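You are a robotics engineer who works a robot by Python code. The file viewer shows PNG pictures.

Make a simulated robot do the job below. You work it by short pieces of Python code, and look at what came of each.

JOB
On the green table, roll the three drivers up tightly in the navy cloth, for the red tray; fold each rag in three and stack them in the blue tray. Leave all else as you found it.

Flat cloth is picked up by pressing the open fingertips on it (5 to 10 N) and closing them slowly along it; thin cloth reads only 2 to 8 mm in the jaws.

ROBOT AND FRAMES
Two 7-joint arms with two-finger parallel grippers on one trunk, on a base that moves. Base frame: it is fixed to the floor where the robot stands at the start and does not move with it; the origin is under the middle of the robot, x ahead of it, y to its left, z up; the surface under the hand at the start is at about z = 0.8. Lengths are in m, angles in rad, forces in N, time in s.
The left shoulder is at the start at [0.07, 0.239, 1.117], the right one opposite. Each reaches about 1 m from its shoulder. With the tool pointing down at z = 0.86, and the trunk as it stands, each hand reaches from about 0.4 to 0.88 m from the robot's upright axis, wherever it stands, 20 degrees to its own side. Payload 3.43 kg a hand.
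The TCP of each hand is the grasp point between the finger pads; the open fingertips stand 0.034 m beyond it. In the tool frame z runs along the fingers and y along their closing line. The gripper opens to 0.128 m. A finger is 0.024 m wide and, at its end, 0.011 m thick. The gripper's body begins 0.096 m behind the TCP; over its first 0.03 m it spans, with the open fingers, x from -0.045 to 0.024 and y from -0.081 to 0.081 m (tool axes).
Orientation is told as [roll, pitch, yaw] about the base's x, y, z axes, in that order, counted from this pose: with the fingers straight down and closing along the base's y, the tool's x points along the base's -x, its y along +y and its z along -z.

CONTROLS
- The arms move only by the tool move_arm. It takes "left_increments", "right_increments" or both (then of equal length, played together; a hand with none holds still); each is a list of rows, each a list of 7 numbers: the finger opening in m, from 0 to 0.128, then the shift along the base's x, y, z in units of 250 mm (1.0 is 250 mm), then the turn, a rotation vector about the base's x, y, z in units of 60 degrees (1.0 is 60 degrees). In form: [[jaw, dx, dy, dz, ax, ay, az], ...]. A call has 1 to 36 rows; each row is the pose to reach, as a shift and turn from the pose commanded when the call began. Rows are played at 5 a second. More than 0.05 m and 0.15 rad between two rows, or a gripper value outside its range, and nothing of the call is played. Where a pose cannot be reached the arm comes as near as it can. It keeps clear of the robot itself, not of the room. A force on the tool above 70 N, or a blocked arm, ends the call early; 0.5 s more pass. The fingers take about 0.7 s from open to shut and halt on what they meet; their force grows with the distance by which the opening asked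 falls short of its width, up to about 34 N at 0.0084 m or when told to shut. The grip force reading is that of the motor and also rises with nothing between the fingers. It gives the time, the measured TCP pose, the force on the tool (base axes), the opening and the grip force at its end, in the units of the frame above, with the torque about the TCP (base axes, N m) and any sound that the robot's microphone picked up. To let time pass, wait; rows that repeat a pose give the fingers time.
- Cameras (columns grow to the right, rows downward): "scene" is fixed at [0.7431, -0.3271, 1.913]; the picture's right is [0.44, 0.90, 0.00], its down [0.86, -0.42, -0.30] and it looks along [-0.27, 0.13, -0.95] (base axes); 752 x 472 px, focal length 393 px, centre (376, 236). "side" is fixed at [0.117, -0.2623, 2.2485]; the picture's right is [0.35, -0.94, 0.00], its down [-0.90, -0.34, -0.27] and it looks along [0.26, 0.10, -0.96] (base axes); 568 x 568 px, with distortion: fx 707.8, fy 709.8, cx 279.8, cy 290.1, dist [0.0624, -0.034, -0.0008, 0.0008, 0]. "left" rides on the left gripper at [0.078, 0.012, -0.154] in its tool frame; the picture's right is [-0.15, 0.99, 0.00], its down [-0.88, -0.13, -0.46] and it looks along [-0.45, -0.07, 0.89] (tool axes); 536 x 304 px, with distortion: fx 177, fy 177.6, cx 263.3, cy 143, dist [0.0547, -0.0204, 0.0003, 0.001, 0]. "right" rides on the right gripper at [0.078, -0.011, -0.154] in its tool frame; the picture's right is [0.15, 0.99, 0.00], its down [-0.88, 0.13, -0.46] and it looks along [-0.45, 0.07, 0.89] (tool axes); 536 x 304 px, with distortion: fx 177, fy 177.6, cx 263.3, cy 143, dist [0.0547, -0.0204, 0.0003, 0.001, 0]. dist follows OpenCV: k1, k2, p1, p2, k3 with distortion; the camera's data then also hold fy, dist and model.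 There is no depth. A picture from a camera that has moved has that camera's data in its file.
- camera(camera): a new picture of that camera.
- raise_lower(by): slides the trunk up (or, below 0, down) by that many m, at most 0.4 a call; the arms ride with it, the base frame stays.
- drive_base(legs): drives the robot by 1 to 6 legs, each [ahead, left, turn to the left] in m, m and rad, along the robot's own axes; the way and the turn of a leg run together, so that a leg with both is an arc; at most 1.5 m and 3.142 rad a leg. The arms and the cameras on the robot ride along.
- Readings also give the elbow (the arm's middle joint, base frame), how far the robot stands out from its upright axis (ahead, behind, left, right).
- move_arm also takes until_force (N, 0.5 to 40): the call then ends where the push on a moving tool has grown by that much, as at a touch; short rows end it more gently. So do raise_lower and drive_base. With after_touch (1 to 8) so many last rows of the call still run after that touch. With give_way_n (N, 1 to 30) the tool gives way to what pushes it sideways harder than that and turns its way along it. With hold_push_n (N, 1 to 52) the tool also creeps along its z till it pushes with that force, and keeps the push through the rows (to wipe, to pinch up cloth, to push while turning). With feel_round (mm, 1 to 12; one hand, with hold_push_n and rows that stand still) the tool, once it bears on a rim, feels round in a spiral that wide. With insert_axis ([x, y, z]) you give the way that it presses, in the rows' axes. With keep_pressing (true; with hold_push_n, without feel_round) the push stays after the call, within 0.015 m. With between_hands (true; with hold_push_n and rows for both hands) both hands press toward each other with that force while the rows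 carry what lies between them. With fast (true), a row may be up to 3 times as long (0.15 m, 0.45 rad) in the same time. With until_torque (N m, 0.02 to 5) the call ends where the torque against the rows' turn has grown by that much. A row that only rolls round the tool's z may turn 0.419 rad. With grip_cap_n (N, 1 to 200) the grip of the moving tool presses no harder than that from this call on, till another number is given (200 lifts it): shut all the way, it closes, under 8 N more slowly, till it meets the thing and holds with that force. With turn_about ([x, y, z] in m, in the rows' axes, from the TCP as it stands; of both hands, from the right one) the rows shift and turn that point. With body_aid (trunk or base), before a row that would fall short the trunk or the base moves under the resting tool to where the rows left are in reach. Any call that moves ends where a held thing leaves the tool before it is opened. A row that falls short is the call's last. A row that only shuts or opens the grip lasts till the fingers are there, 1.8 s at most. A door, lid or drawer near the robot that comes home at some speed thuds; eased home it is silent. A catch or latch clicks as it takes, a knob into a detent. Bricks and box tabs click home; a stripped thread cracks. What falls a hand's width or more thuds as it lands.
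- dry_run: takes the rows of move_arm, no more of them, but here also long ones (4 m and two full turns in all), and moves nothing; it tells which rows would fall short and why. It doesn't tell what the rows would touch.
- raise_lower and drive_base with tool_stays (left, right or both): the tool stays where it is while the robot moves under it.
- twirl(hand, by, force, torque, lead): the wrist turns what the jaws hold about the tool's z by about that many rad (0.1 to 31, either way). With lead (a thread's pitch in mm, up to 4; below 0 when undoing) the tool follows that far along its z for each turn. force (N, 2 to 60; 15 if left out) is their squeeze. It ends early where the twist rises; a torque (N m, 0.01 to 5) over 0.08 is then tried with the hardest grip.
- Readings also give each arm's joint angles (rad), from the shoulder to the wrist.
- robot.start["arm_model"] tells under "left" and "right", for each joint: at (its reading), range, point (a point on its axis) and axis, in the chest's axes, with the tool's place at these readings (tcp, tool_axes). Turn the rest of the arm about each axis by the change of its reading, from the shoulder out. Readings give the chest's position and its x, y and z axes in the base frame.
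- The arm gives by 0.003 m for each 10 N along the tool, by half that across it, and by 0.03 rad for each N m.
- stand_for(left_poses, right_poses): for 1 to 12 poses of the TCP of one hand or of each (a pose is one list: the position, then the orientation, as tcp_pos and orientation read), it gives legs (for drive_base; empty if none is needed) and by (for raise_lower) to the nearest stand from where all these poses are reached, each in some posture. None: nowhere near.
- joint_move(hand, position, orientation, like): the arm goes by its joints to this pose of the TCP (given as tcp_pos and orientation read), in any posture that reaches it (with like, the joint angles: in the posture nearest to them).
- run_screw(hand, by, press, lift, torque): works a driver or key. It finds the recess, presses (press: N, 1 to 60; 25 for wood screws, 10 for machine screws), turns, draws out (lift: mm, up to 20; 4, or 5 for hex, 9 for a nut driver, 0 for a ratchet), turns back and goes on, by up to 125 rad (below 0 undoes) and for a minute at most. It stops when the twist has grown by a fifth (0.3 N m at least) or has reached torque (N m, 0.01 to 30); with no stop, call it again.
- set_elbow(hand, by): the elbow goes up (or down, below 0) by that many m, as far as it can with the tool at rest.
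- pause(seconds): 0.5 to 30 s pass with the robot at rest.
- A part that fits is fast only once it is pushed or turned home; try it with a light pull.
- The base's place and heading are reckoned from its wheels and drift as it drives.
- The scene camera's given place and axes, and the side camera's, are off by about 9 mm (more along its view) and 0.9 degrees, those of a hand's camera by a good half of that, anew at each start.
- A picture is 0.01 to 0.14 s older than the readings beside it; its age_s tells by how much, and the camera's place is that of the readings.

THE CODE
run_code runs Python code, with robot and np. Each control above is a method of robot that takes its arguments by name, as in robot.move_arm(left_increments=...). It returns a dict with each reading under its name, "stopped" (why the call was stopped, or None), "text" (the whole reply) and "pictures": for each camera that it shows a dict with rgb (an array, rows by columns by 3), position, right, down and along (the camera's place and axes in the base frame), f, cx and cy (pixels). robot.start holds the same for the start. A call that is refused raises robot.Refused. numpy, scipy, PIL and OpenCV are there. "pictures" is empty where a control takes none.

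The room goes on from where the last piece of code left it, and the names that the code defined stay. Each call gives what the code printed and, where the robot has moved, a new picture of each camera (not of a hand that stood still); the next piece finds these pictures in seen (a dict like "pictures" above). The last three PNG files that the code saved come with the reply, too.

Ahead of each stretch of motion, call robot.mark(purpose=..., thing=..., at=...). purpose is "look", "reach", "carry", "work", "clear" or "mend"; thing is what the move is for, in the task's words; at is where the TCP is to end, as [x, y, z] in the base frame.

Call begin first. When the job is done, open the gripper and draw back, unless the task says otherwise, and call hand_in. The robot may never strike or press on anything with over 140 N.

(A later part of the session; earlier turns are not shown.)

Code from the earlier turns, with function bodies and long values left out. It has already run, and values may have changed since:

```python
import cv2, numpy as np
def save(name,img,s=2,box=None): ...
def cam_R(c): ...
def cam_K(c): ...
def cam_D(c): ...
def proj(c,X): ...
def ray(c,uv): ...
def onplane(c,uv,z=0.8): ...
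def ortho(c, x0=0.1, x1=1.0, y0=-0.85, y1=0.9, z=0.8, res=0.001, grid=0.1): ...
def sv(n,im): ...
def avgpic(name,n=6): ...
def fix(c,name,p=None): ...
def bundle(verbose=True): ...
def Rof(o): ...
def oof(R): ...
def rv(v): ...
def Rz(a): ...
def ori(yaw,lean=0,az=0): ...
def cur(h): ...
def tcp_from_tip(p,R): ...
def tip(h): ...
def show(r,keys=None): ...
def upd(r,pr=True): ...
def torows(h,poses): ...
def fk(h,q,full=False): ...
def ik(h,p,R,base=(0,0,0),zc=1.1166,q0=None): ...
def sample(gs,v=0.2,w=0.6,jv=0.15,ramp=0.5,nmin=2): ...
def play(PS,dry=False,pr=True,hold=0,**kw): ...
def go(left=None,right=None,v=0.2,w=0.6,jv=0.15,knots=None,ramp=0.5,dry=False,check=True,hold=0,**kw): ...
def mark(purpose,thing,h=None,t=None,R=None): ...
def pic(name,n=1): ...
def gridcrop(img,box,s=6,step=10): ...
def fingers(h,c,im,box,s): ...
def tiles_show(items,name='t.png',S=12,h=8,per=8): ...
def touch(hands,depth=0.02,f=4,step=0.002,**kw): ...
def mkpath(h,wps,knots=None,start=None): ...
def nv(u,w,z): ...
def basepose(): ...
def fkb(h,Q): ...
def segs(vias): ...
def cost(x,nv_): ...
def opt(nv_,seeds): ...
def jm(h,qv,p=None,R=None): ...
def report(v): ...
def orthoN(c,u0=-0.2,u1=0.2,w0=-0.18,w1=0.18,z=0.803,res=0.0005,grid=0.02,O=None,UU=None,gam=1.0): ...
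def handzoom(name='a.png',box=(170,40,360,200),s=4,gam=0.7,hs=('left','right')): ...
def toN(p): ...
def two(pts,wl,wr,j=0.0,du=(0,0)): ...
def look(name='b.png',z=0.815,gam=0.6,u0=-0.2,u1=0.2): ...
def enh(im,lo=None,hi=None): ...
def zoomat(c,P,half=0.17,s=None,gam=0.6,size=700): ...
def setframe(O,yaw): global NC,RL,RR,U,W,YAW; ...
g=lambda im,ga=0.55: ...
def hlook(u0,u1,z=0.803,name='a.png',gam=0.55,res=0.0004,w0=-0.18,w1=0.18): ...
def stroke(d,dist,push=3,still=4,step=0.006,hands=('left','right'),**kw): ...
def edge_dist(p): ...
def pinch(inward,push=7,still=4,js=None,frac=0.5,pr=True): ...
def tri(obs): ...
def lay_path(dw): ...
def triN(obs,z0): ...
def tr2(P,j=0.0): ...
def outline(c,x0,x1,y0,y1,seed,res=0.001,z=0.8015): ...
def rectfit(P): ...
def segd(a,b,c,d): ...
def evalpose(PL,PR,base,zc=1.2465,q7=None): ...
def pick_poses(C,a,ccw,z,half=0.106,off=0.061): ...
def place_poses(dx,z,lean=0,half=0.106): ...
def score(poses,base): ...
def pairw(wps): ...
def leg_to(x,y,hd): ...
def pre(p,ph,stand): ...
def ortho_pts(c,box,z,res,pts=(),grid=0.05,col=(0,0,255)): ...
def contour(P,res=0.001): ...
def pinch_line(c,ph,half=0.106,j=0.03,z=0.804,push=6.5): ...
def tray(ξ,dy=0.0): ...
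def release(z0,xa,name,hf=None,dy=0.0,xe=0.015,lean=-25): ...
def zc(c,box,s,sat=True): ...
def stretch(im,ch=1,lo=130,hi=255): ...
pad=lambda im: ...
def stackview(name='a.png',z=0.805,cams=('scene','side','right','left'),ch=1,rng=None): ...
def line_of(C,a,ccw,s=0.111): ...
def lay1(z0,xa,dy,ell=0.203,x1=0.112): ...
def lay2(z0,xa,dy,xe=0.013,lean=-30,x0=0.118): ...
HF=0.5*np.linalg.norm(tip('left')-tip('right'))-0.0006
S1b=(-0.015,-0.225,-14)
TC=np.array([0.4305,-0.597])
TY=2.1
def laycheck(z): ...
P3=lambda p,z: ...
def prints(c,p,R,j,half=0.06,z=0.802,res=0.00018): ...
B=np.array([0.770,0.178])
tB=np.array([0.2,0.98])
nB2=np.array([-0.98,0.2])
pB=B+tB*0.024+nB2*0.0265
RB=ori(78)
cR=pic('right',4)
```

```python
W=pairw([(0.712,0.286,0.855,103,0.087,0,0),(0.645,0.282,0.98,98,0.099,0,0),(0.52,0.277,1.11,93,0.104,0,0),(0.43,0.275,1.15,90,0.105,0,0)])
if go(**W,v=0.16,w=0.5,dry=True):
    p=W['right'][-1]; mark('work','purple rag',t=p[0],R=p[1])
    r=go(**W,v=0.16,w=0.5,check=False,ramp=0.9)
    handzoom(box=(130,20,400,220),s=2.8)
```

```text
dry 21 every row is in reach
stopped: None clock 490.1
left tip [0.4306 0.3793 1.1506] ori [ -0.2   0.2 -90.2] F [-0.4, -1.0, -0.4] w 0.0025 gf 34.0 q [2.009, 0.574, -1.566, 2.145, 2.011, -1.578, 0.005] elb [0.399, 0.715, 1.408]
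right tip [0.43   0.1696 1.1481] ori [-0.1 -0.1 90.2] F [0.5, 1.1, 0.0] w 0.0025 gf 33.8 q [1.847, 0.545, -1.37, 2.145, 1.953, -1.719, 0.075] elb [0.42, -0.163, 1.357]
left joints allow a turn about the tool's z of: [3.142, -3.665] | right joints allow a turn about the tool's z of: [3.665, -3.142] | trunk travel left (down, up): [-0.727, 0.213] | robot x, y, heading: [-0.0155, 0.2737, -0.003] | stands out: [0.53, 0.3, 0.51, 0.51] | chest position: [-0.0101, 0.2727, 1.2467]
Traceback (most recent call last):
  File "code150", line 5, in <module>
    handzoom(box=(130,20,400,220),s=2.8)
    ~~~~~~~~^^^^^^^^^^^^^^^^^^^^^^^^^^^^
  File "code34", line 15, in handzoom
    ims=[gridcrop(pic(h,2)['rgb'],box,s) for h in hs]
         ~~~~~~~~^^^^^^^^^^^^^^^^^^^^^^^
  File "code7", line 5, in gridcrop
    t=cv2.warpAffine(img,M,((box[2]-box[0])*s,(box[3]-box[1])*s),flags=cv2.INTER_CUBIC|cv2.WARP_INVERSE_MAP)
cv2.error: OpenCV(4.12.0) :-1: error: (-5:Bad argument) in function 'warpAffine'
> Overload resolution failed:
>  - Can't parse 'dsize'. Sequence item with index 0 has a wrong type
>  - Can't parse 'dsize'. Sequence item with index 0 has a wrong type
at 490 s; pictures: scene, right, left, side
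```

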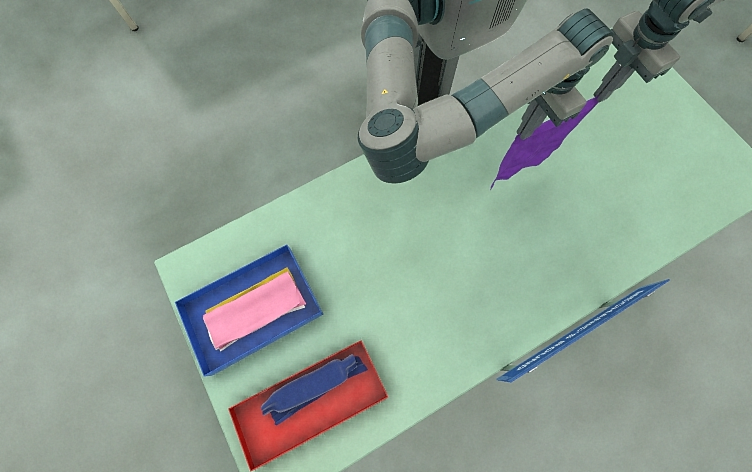

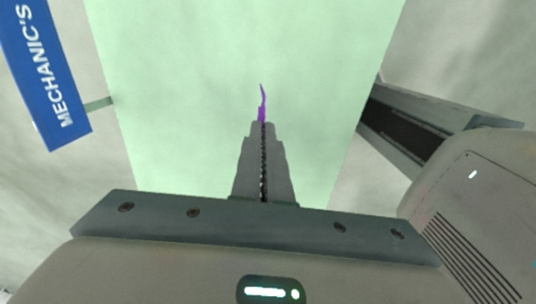

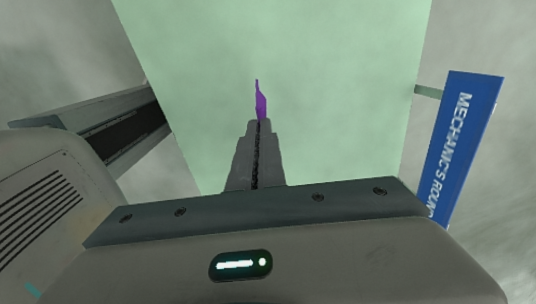

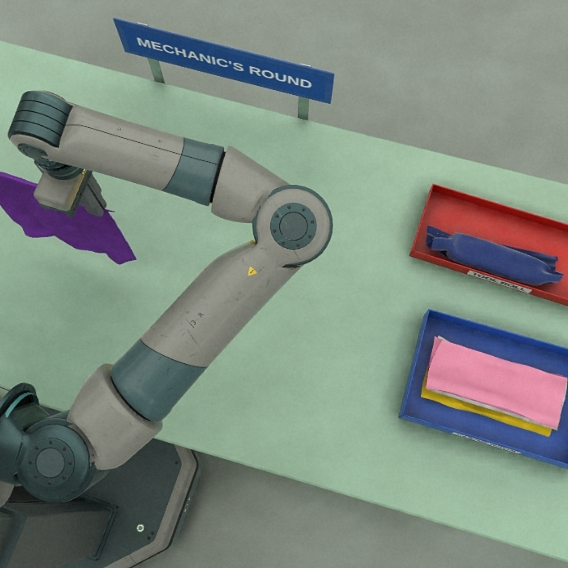

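```python
a=zc(pic('scene',3),(470,70,630,210),5); b=zc(pic('side',3),(0,140,160,280),5)
sv('a.png',np.hstack([a,b]))
handzoom('b.png',box=(200,50,330,150),s=5)
```

```text
at 492 s; pictures: a.png, b.png
```

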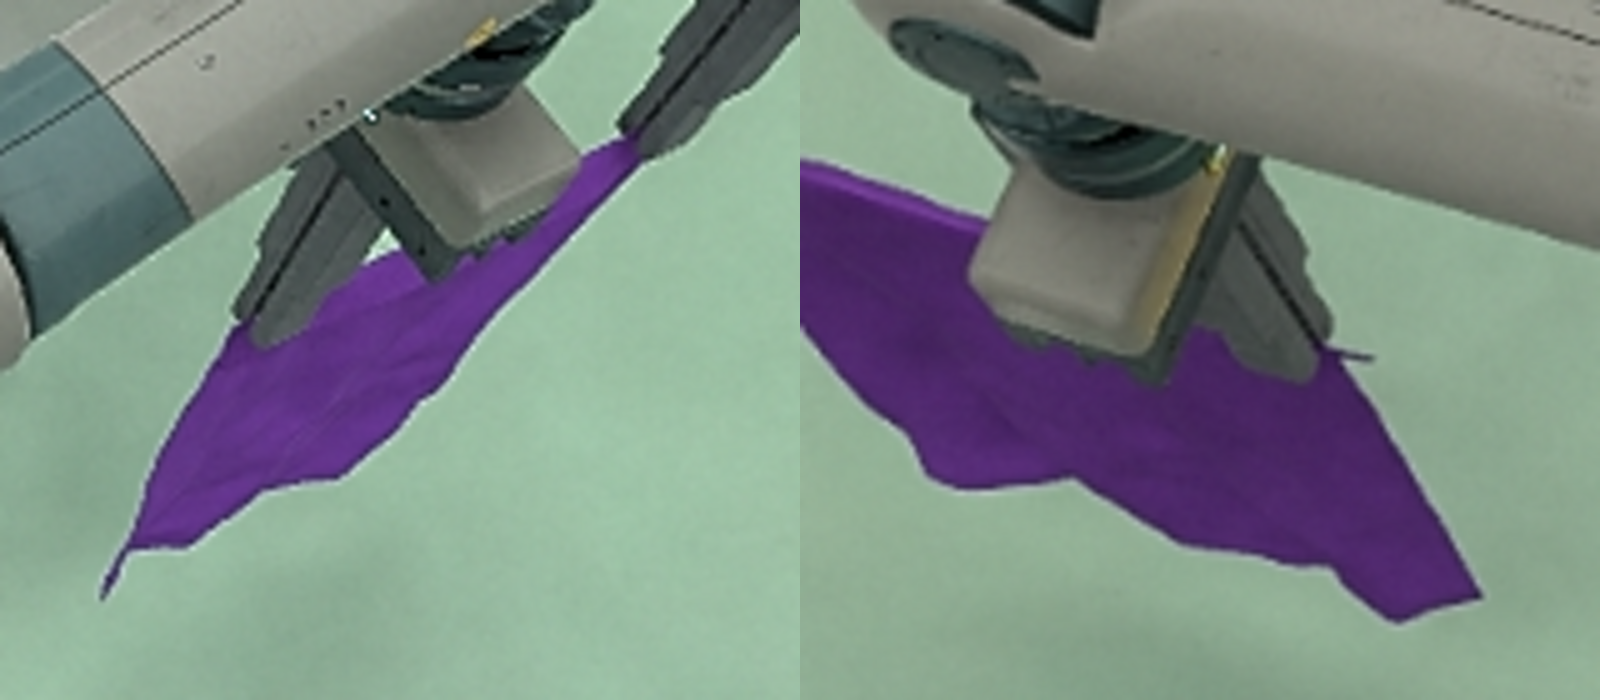

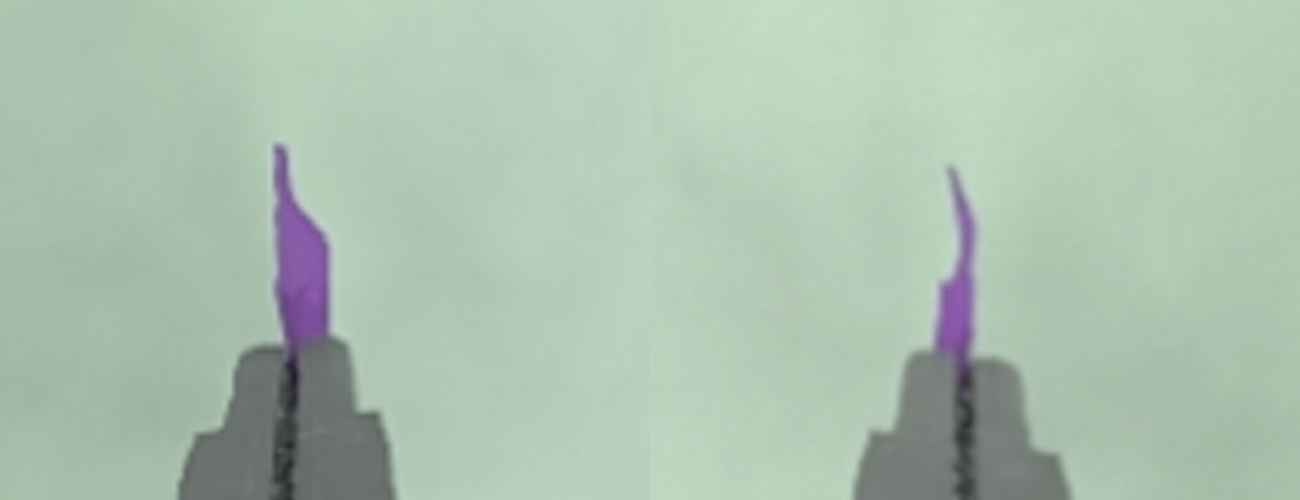

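```python
c1=pic('scene');c2=pic('side')
try:
    print(tri([(c1,(490.6,189.6)),(c2,(136.6,259.4))]))
except Exception as e: print(e)
```

```text
(array([0.4537, 0.1763, 0.8656]), [array([-0.5,  0.1]), array([-0.6, -0.5])])
at 492 s; pictures: none, as the robot has not moved
```

```python
h=0.1045
W=pairw([(0.436,0.275,1.118,90,h,0,0),(0.460,0.275,1.078,90,h,0,0),(0.51,0.275,1.03,90,h,2,0),(0.61,0.275,0.94,90,h,8,0),(0.695,0.275,0.865,90,h,15,0),(0.738,0.275,0.827,90,h,19,0),(0.746,0.275,0.810,90,h,20,0)])
if go(**W,v=0.12,w=0.5,dry=True):
    p=W['right'][-1]; mark('work','purple rag',t=p[0],R=p[1])
    r=go(**W,v=0.12,w=0.5,check=False,ramp=0.9)
    handzoom('b.png',box=(170,50,360,190),s=4)
    sv('a.png',np.hstack([g(ortho(pic(n,3),0.40,0.84,0.08,0.48,0.802,0.0007,0.02)) for n in ('left','right','side')]))
```

```text
dry 22 every row is in reach
stopped: None clock 497.3
left tip [0.7455 0.38   0.8088] ori [ 20.   -0.1 -89.9] F [-1.7, 0.0, -0.3] w 0.0025 gf 34.1 q [1.44, 0.374, -1.861, 1.388, 1.157, -1.063, -0.372] elb [0.462, 0.637, 1.185]
right tip [0.7453 0.1708 0.8092] ori [-20.    0.3  89.8] F [-1.0, 0.8, 0.3] w 0.0025 gf 33.1 q [1.347, 0.365, -1.695, 1.374, 1.066, -1.171, -0.426] elb [0.454, -0.092, 1.152]
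left joints allow a turn about the tool's z of: [2.618, -4.538] | right joints allow a turn about the tool's z of: [4.363, -2.618] | trunk travel left (down, up): [-0.727, 0.213] | robot x, y, heading: [-0.0155, 0.2737, -0.003] | stands out: [0.78, 0.3, 0.45, 0.44] | chest position: [-0.0086, 0.2727, 1.2467]
at 497 s; pictures: scene, right, left, side, b.png, a.png
```

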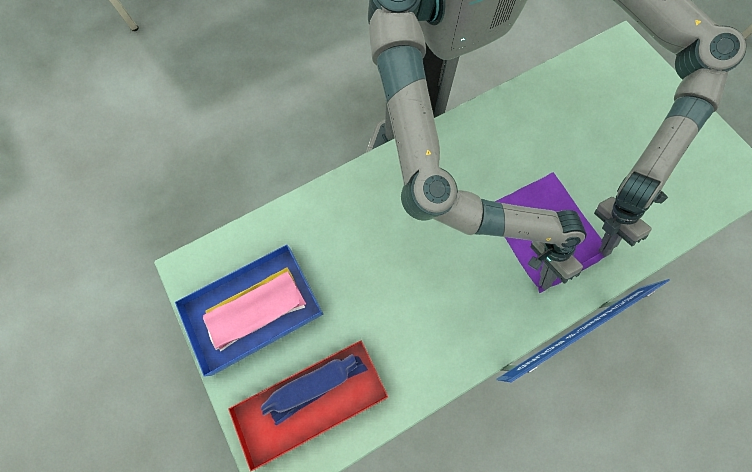

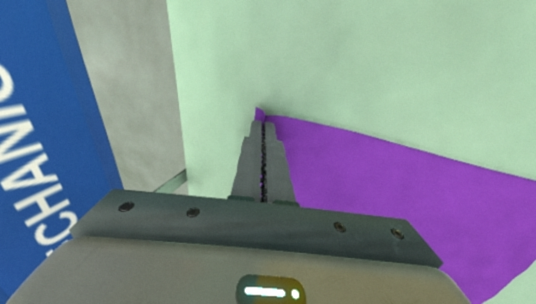

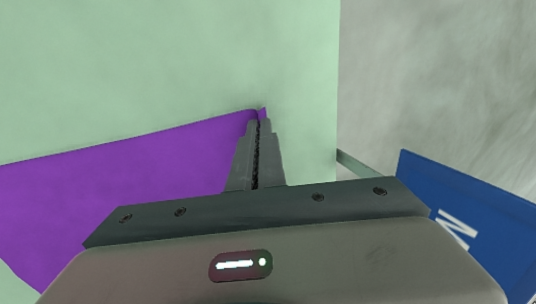

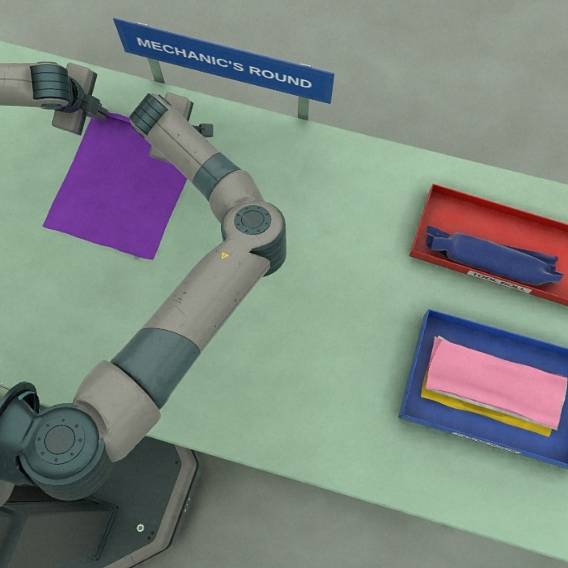

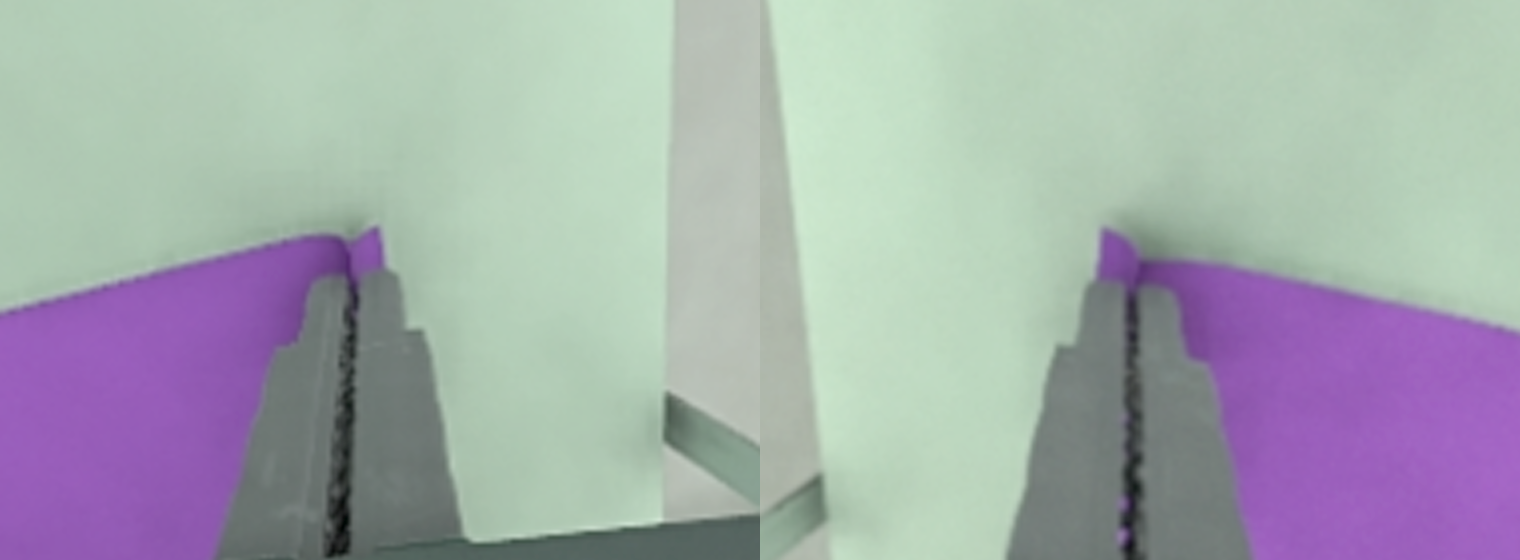

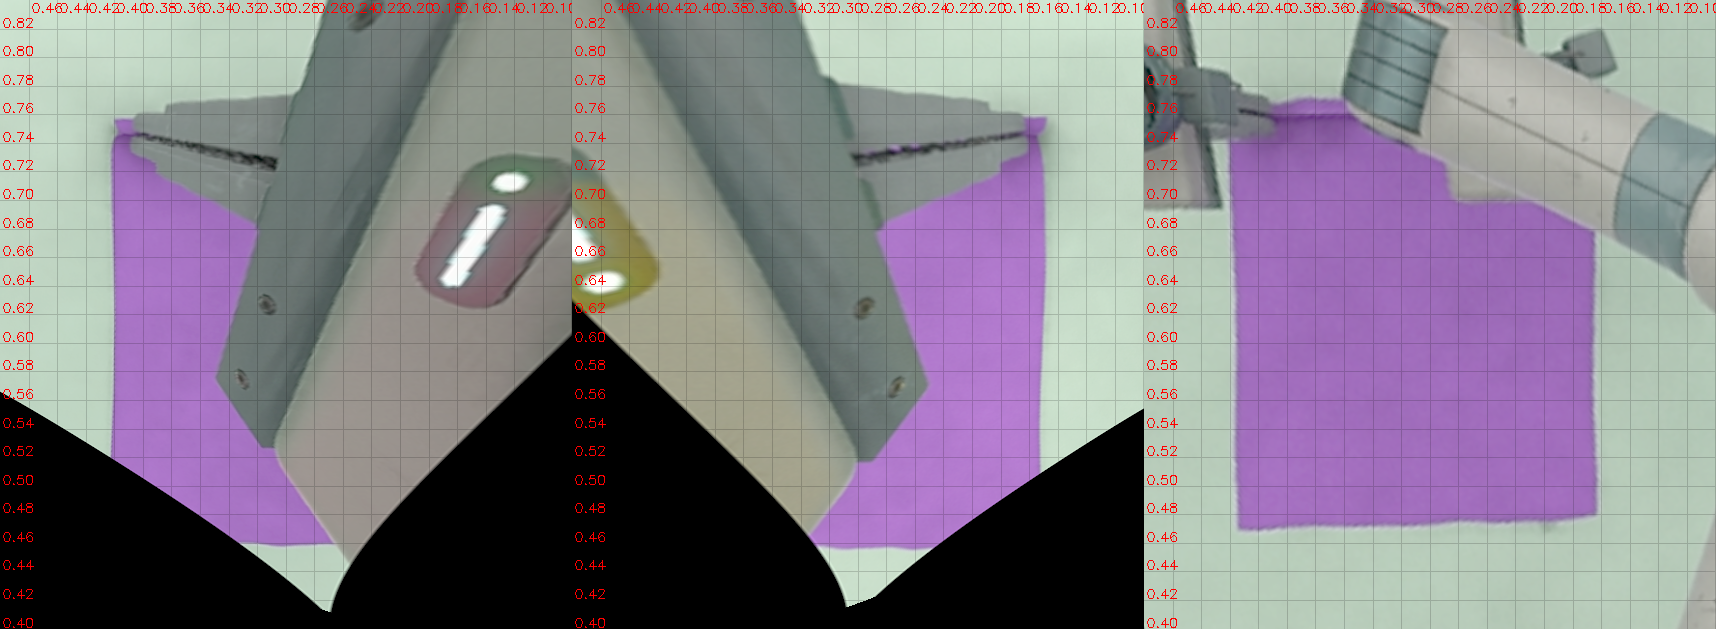

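```python
c20,s20=np.cos(np.radians(20)),np.sin(np.radians(20))
def wp(j): return (0.746+c20*j/2,0.275,0.8095+s20*j/2,90,0.1045,20,j)
PS={}
for hh in ('left','right'):
    PS[hh]=[]
    for j in (0.018,0.028,0.038,0.038):
        w=pairw([wp(j)])[hh][0]; PS[hh].append((tcp_from_tip(w[0],w[1]),w[1],j))
mark('clear','purple rag',t=PS['right'][-1][0])
r=play(PS)
handzoom('b.png',box=(170,50,360,190),s=4)
sv('a.png',np.hstack([g(ortho(pic(n,3),0.62,0.84,0.10,0.46,0.802,0.0006,0.02)) for n in ('left','right','side')]))
```

```text
stopped: None clock 498.6
left tip [0.7642 0.3793 0.8168] ori [ 20.1   0.3 -90. ] F [-2.2, 0.5, -0.5] w 0.0384 gf 0.0 q [1.445, 0.347, -1.847, 1.316, 1.189, -1.065, -0.433] elb [0.466, 0.626, 1.187]
right tip [0.7639 0.1702 0.8166] ori [-20.1  -0.1  89.8] F [-0.7, 0.2, -0.2] w 0.0384 gf 0.1 q [1.354, 0.346, -1.677, 1.302, 1.096, -1.161, -0.483] elb [0.457, -0.083, 1.154]
left joints allow a turn about the tool's z of: [2.618, -4.538] | right joints allow a turn about the tool's z of: [4.538, -2.618] | trunk travel left (down, up): [-0.727, 0.213] | robot x, y, heading: [-0.0155, 0.2737, -0.003] | stands out: [0.81, 0.3, 0.44, 0.43] | chest position: [-0.0086, 0.2727, 1.2467]
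at 499 s; pictures: scene, right, left, side, b.png, a.png
```

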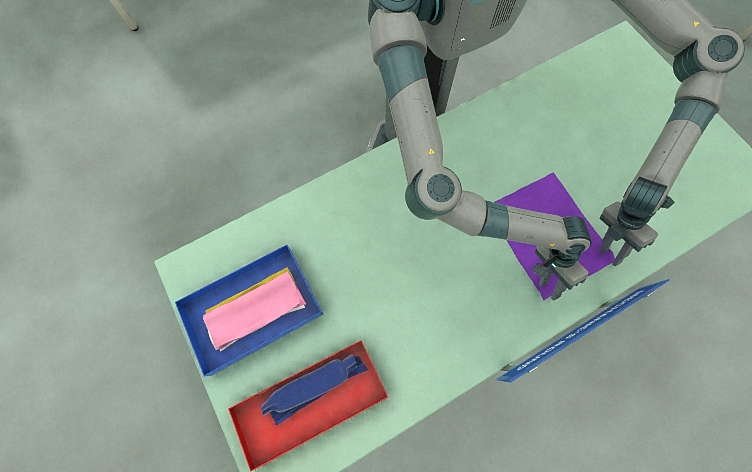

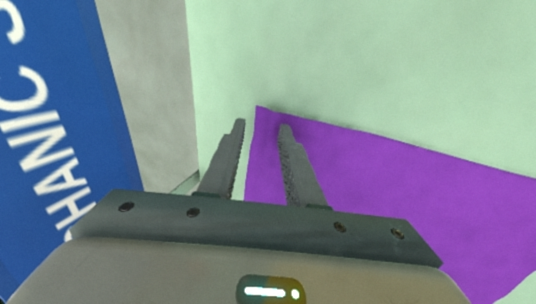

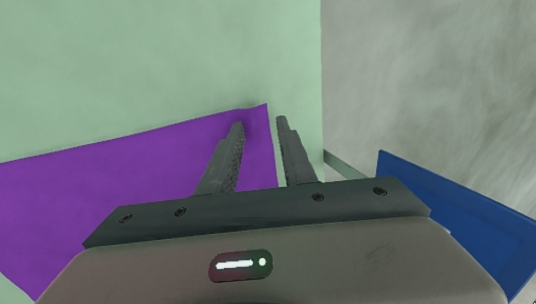

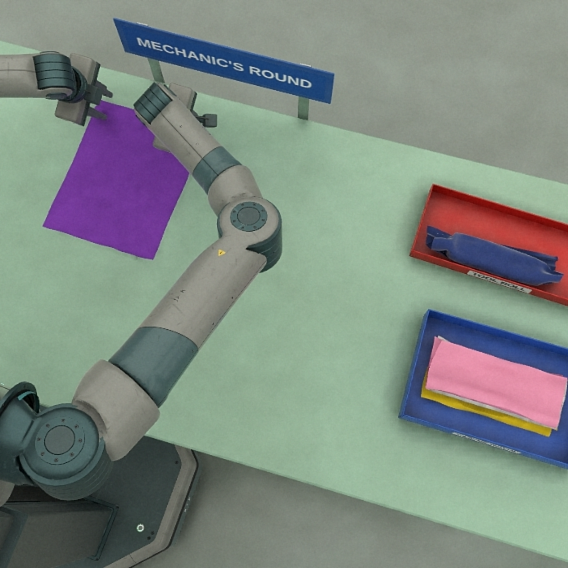

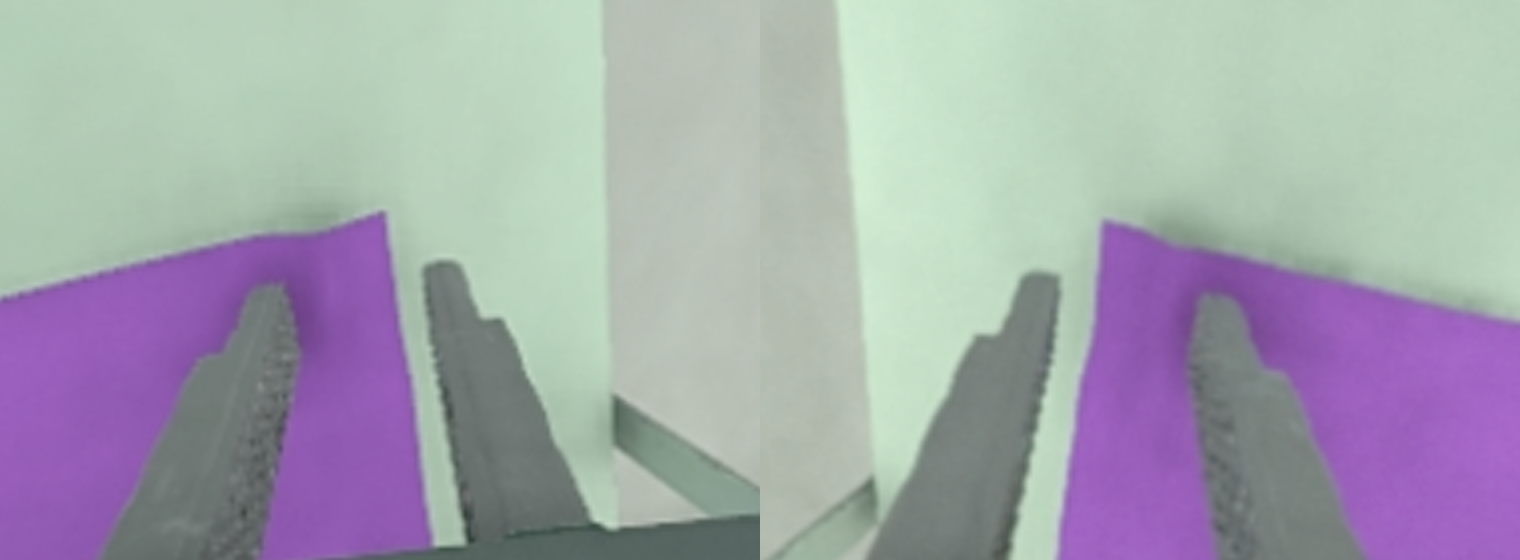

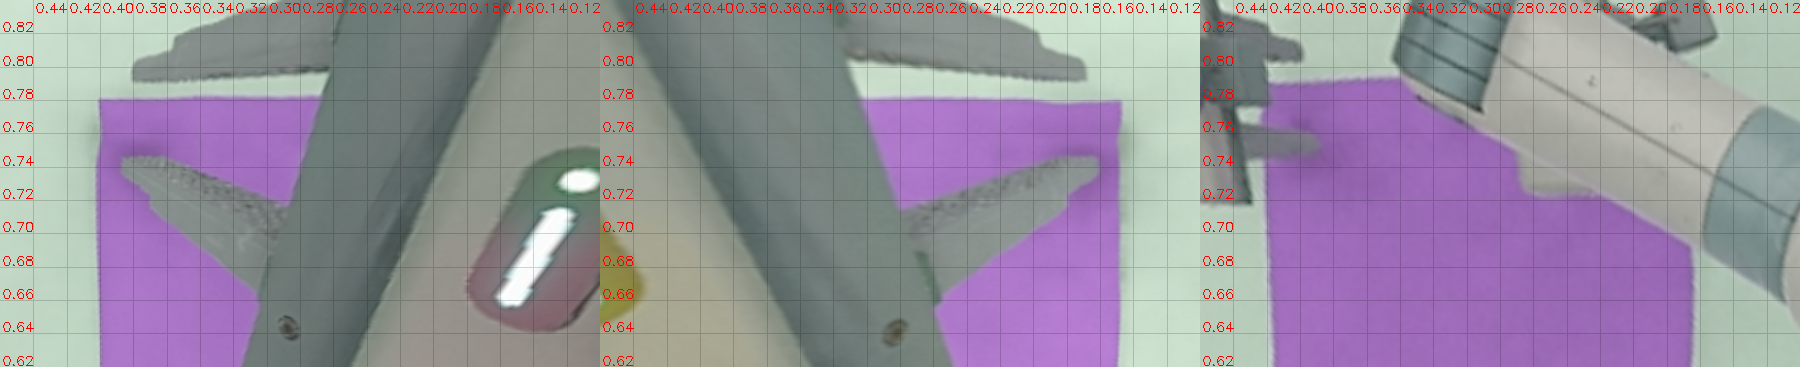

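```python
xl=0.671; yc=0.2742; hf=0.103
W=pairw([(0.752,yc,0.830,90,0.104,15,0.038),(0.705,yc,0.835,90,hf,5,0.038),(0.675,yc,0.822,90,hf,0,0.038),(xl,yc,0.805,90,hf,0,0.038)])
p=W['right'][-1]; mark('reach','purple rag',t=p[0],R=p[1])
r=go(**W,v=0.1,w=0.45)
sv('a.png',np.hstack([g(ortho(pic(n,3),0.42,0.84,0.10,0.46,0.802,0.0006,0.02)) for n in ('left','right','side')]))
```

```text
dry 9 every row is in reach
stopped: None clock 501.0
left tip [0.6708 0.3778 0.8045] ori [  0.   -0.2 -89.9] F [-1.3, -0.1, -0.4] w 0.0384 gf 0.0 q [1.44, 0.354, -1.824, 1.323, 1.518, -1.248, -0.572] elb [0.465, 0.629, 1.185]
right tip [0.6707 0.1709 0.8047] ori [-0.1  0.  90.2] F [-0.1, 0.8, 0.3] w 0.0384 gf 0.0 q [1.346, 0.349, -1.653, 1.312, 1.398, -1.361, -0.59] elb [0.456, -0.085, 1.152]
left joints allow a turn about the tool's z of: [2.269, -3.491] | right joints allow a turn about the tool's z of: [3.665, -2.269] | trunk travel left (down, up): [-0.727, 0.213] | robot x, y, heading: [-0.0155, 0.2737, -0.003] | stands out: [0.75, 0.3, 0.44, 0.43] | chest position: [-0.0087, 0.2727, 1.2469]
at 501 s; pictures: scene, right, left, side, a.png
```

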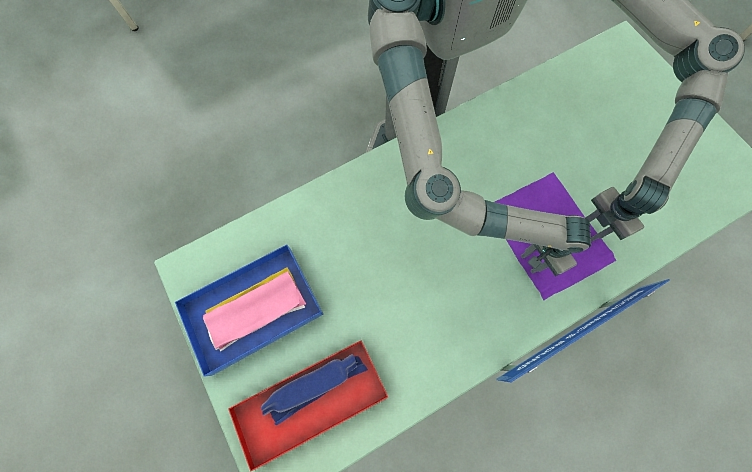

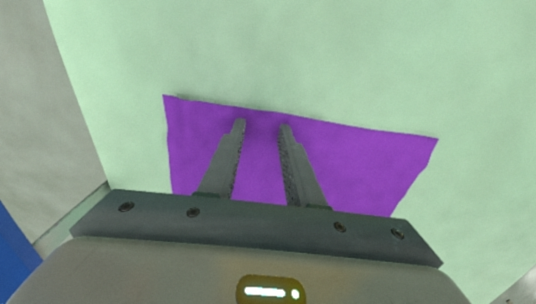

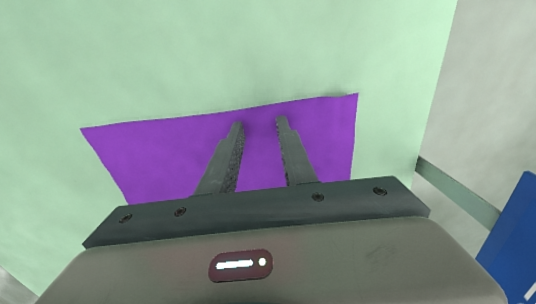

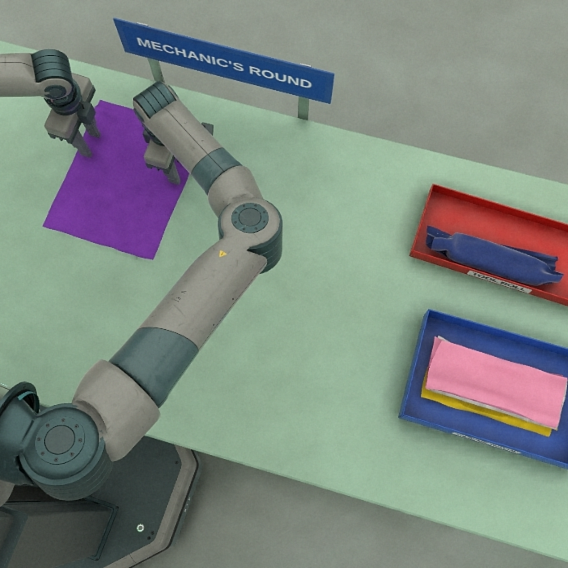

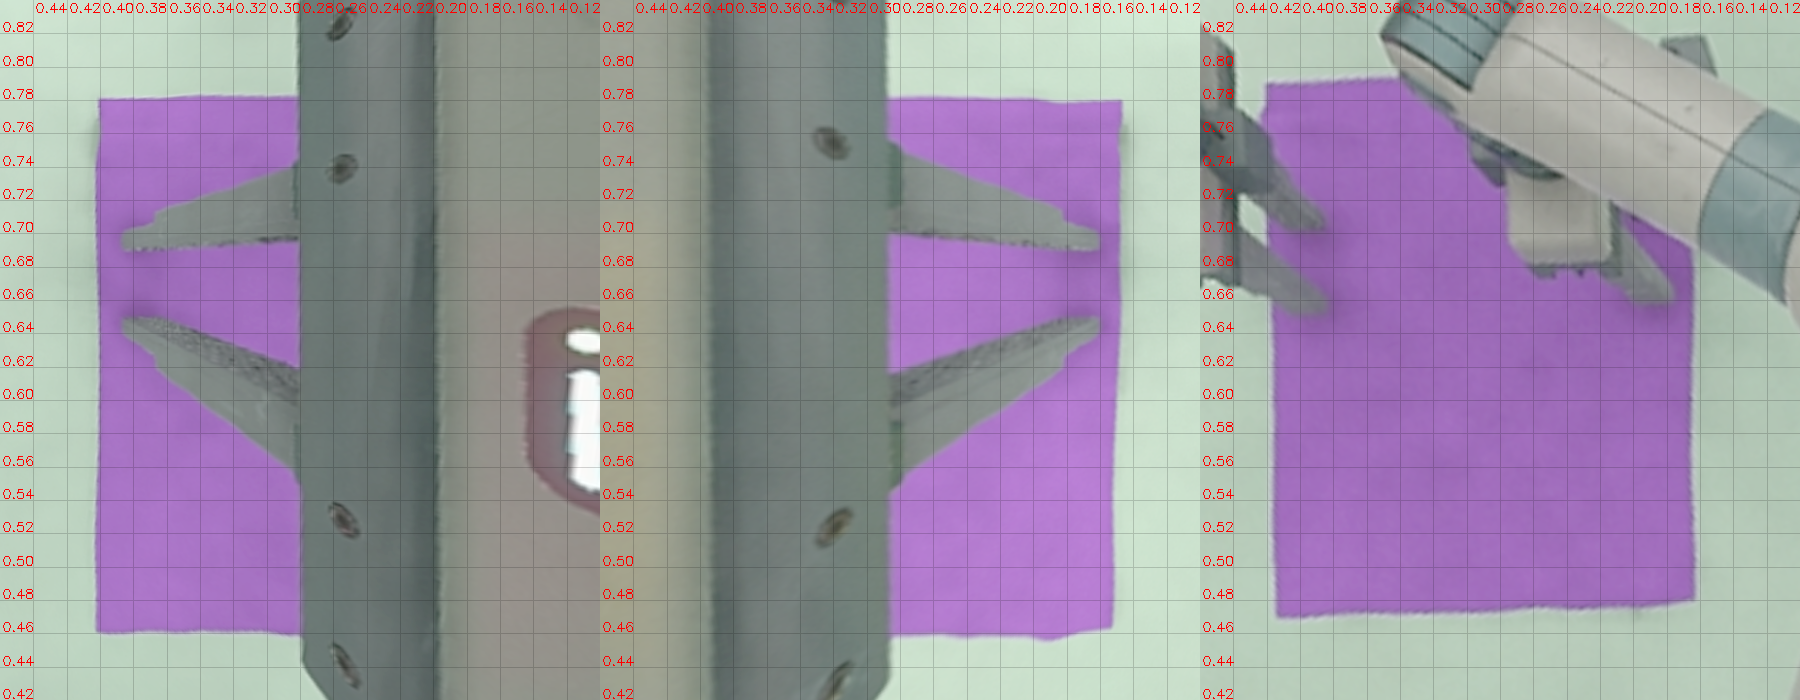

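```python
PS={}
for hh in ('left','right'):
    p,R,j0=cur(hh); jj=[j0]*4+[0.033,0.028,0.023,0.018,0.013,0.0,0.0,0.0]
    PS[hh]=[(p+np.array([0.002,0,0]),R,round(float(j),5)) for j in jj]
r=play(PS,hold_push_n=5.5)
handzoom('b.png',box=(170,50,360,190),s=4)
print(r['left_width'],r['right_width'])
```

```text
stopped: None clock 504.3
left tip [0.6732 0.377  0.8015] ori [  0.3   0.  -89.9] F [0.6, 0.9, 5.0] w 0.0022 gf 33.9 q [1.433, 0.347, -1.822, 1.307, 1.51, -1.246, -0.574] elb [0.465, 0.626, 1.182]
right tip [0.6731 0.1711 0.8016] ori [-0.2  0.1 90.3] F [-0.3, 0.6, 6.3] w 0.0022 gf 33.6 q [1.34, 0.34, -1.651, 1.292, 1.395, -1.36, -0.602] elb [0.456, -0.081, 1.15]
left joints allow a turn about the tool's z of: [2.269, -3.665] | right joints allow a turn about the tool's z of: [3.665, -2.269] | trunk travel left (down, up): [-0.727, 0.213] | robot x, y, heading: [-0.0154, 0.2737, -0.003] | stands out: [0.75, 0.3, 0.44, 0.43] | chest position: [-0.0099, 0.2728, 1.2469]
0.0022 0.0022
at 504 s; pictures: scene, right, left, side, b.png
```

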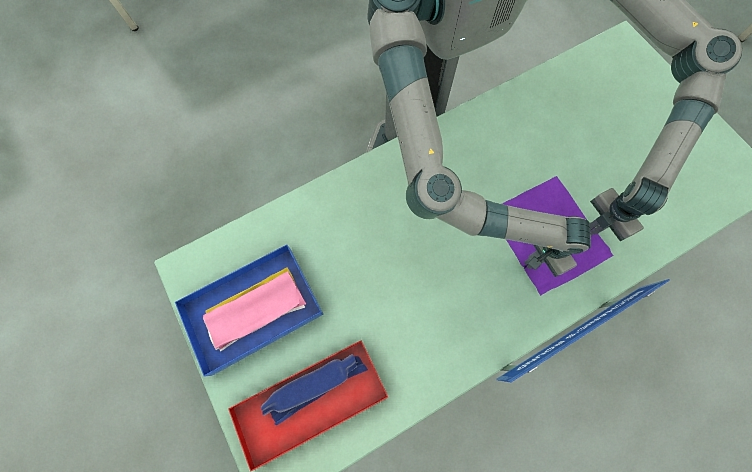

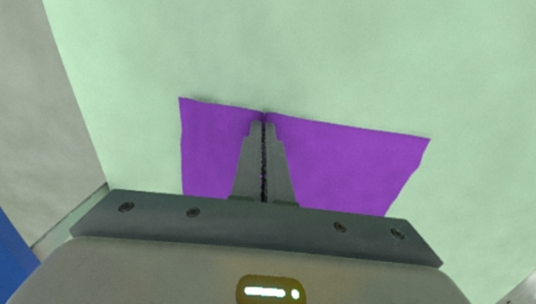

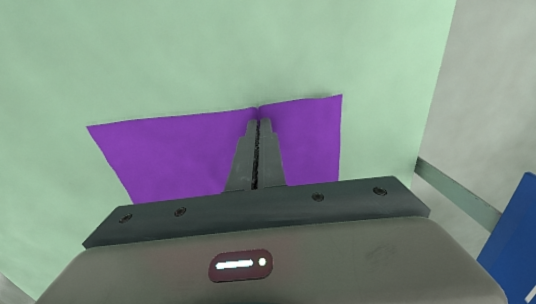

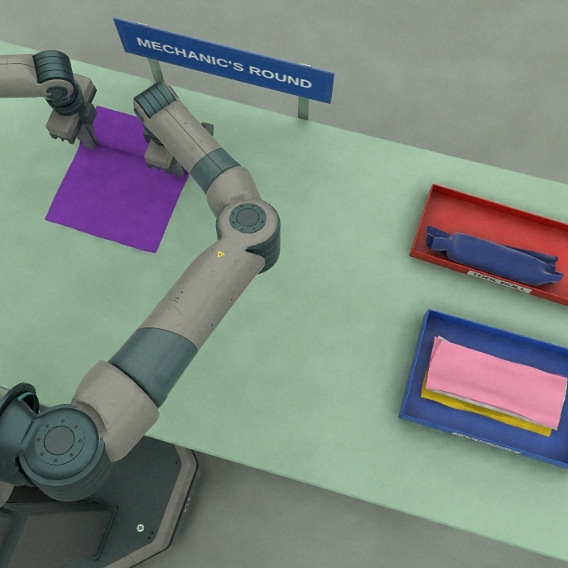

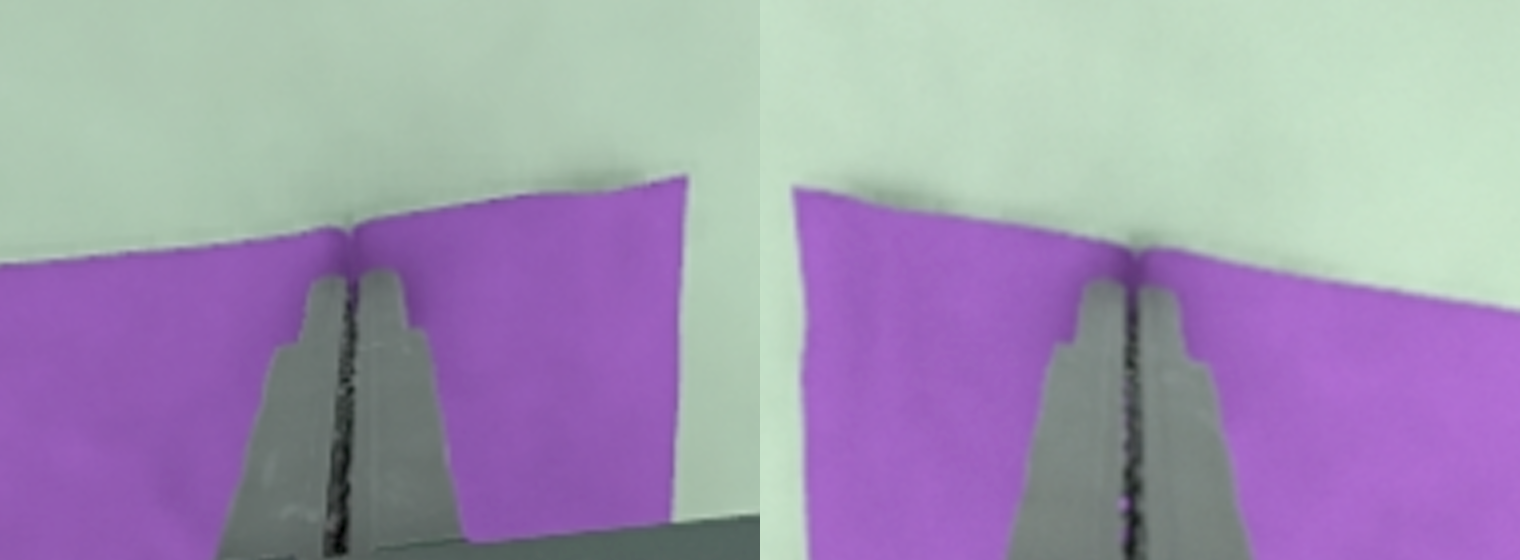

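```python
sv('a.png',np.hstack([g(ortho(pic(n,3),0.44,0.80,0.10,0.46,0.802,0.0005,0.02)) for n in ('left','right')]))
HF=np.linalg.norm(tip('left')[:2]-tip('right')[:2])/2-0.0006; print(HF)
q=pre(tray(0.059,0.005),90+TY,S1b); print(q)
W=pairw([(0.671,0.274,0.86,90,HF,0,0),(0.655,0.255,0.96,92,HF,0,0),(0.61,0.17,1.065,98,HF,0,0),(q[0],q[1],1.105,q[2],HF,0,0)])
if go(**W,v=0.17,w=0.45,dry=True):
    mark('carry','purple rag',t=[0.49,-0.70,1.139])
    r=go(**W,v=0.17,w=0.45,check=False,ramp=0.9)
    print(leg_to(*S1b))
```

```text
0.10233389222238683
(np.float64(0.561462465032801), np.float64(0.03996001800226098), np.float64(105.92811266146074))
dry 17 every row is in reach
stopped: None clock 509.5
left tip [0.5328 0.1395 1.1014] ori [ -0.3  -0.4 -74.2] F [-0.4, -0.6, -1.2] w 0.0022 gf 33.9 q [1.862, -0.002, -1.611, 1.484, 1.864, -1.548, 0.187] elb [0.466, 0.477, 1.369]
right tip [ 0.5885 -0.0583  1.1021] ori [  0.4  -0.2 105.6] F [-0.2, 0.2, 0.1] w 0.0022 gf 33.3 q [1.73, 0.888, -1.456, 1.719, 1.71, -1.792, -0.995] elb [0.343, -0.28, 1.298]
left joints allow a turn about the tool's z of: [3.142, -3.316] | right joints allow a turn about the tool's z of: [4.014, -1.92] | trunk travel left (down, up): [-0.727, 0.213] | robot x, y, heading: [-0.0155, 0.2737, -0.003] | stands out: [0.68, 0.3, 0.3, 0.63] | chest position: [-0.0095, 0.2705, 1.2469]
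[0.06216559408981148, -0.49603235864191275, -0.24134609527920614]
at 510 s; pictures: scene, right, left, side, a.png
```

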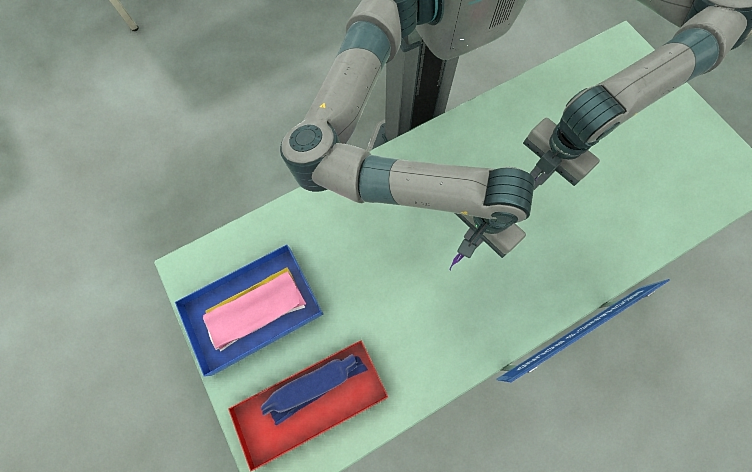

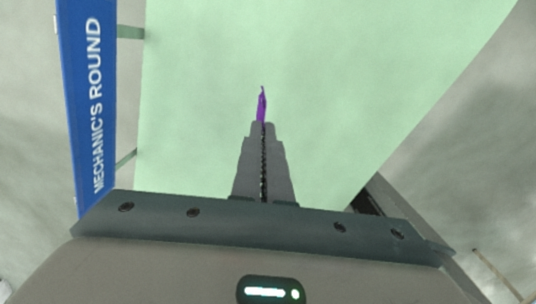

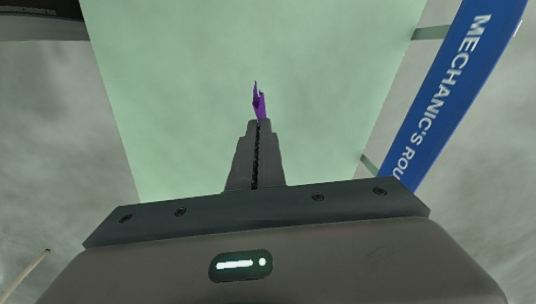

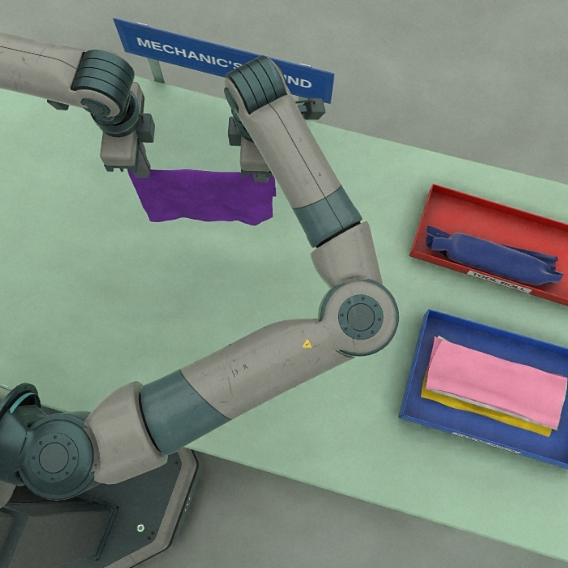

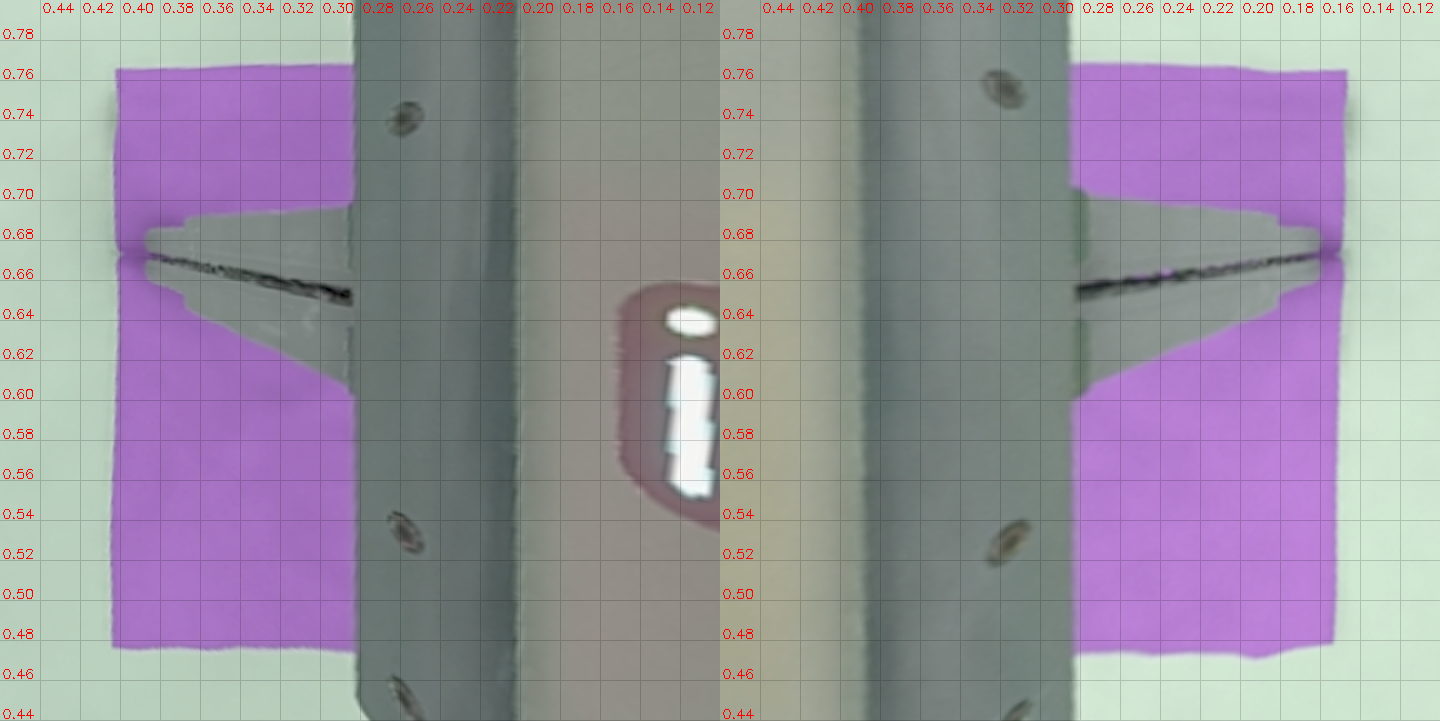

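```python
r=robot.drive_base(legs=[leg_to(*S1b)]); upd(r); print(r['text'])
cL=pic('left',4); cR=pic('right',4)
sv('a.png',np.hstack([ortho(c,0.28,0.60,-0.82,-0.38,0.855,0.0005,0.02) for c in (cL,cR)]))
```

```text
stopped: None clock 513.4
left tip [ 0.4876 -0.4888  1.1015] ori [ -0.3  -0.4 -87.4] F [-0.2, 0.3, -0.6] w 0.0022 gf 33.7 q [1.862, -0.002, -1.611, 1.484, 1.866, -1.548, 0.188] elb [0.501, -0.146, 1.369]
right tip [ 0.4971 -0.6934  1.1022] ori [ 0.2 -0.3 92.4] F [0.5, 0.8, -0.1] w 0.0022 gf 34.6 q [1.73, 0.888, -1.454, 1.719, 1.71, -1.791, -0.997] elb [0.207, -0.854, 1.2971]
trunk travel left (down, up): [-0.727, 0.213] | robot x, y, heading: [-0.0159, -0.2317, -0.239] | stands out: [0.68, 0.3, 0.3, 0.63] | chest position: [-0.0097, -0.2359, 1.2469]
clock: 513.4
left_tcp_pos: [0.4878, -0.4886, 1.1355]
left_orientation: [-0.005, -0.007, -1.525]
left_ft_force: [-0.2, 0.3, -0.6]
left_ft_torque: [-0.04, -0.01, 0.03]
left_width: 0.0022
left_gripper_force: 33.7
left_joint angles: [1.862, -0.002, -1.611, 1.484, 1.866, -1.548, 0.188]
left_elbow: [0.501, -0.146, 1.369]
right_tcp_pos: [0.4972, -0.6936, 1.1362]
right_orientation: [0.003, -0.005, 1.613]
right_ft_force: [0.5, 0.8, -0.1]
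right_ft_torque: [-0.12, 0.11, 0.02]
right_width: 0.0022
right_gripper_force: 34.6
right_joint angles: [1.73, 0.888, -1.454, 1.719, 1.71, -1.791, -0.997]
right_elbow: [0.207, -0.854, 1.2971]
trunk travel left (down, up): [-0.727, 0.213]
robot x, y, heading: [-0.0159, -0.2317, -0.239]
stands out: [0.68, 0.3, 0.3, 0.63]
chest position: [-0.0097, -0.2359, 1.2469]
chest axes: [[0.972, -0.2351, -0.0044], [0.2351, 0.972, 0.0014], [0.004, -0.0024, 1.0]]
at 514 s; pictures: scene, right, left, side, a.png
```

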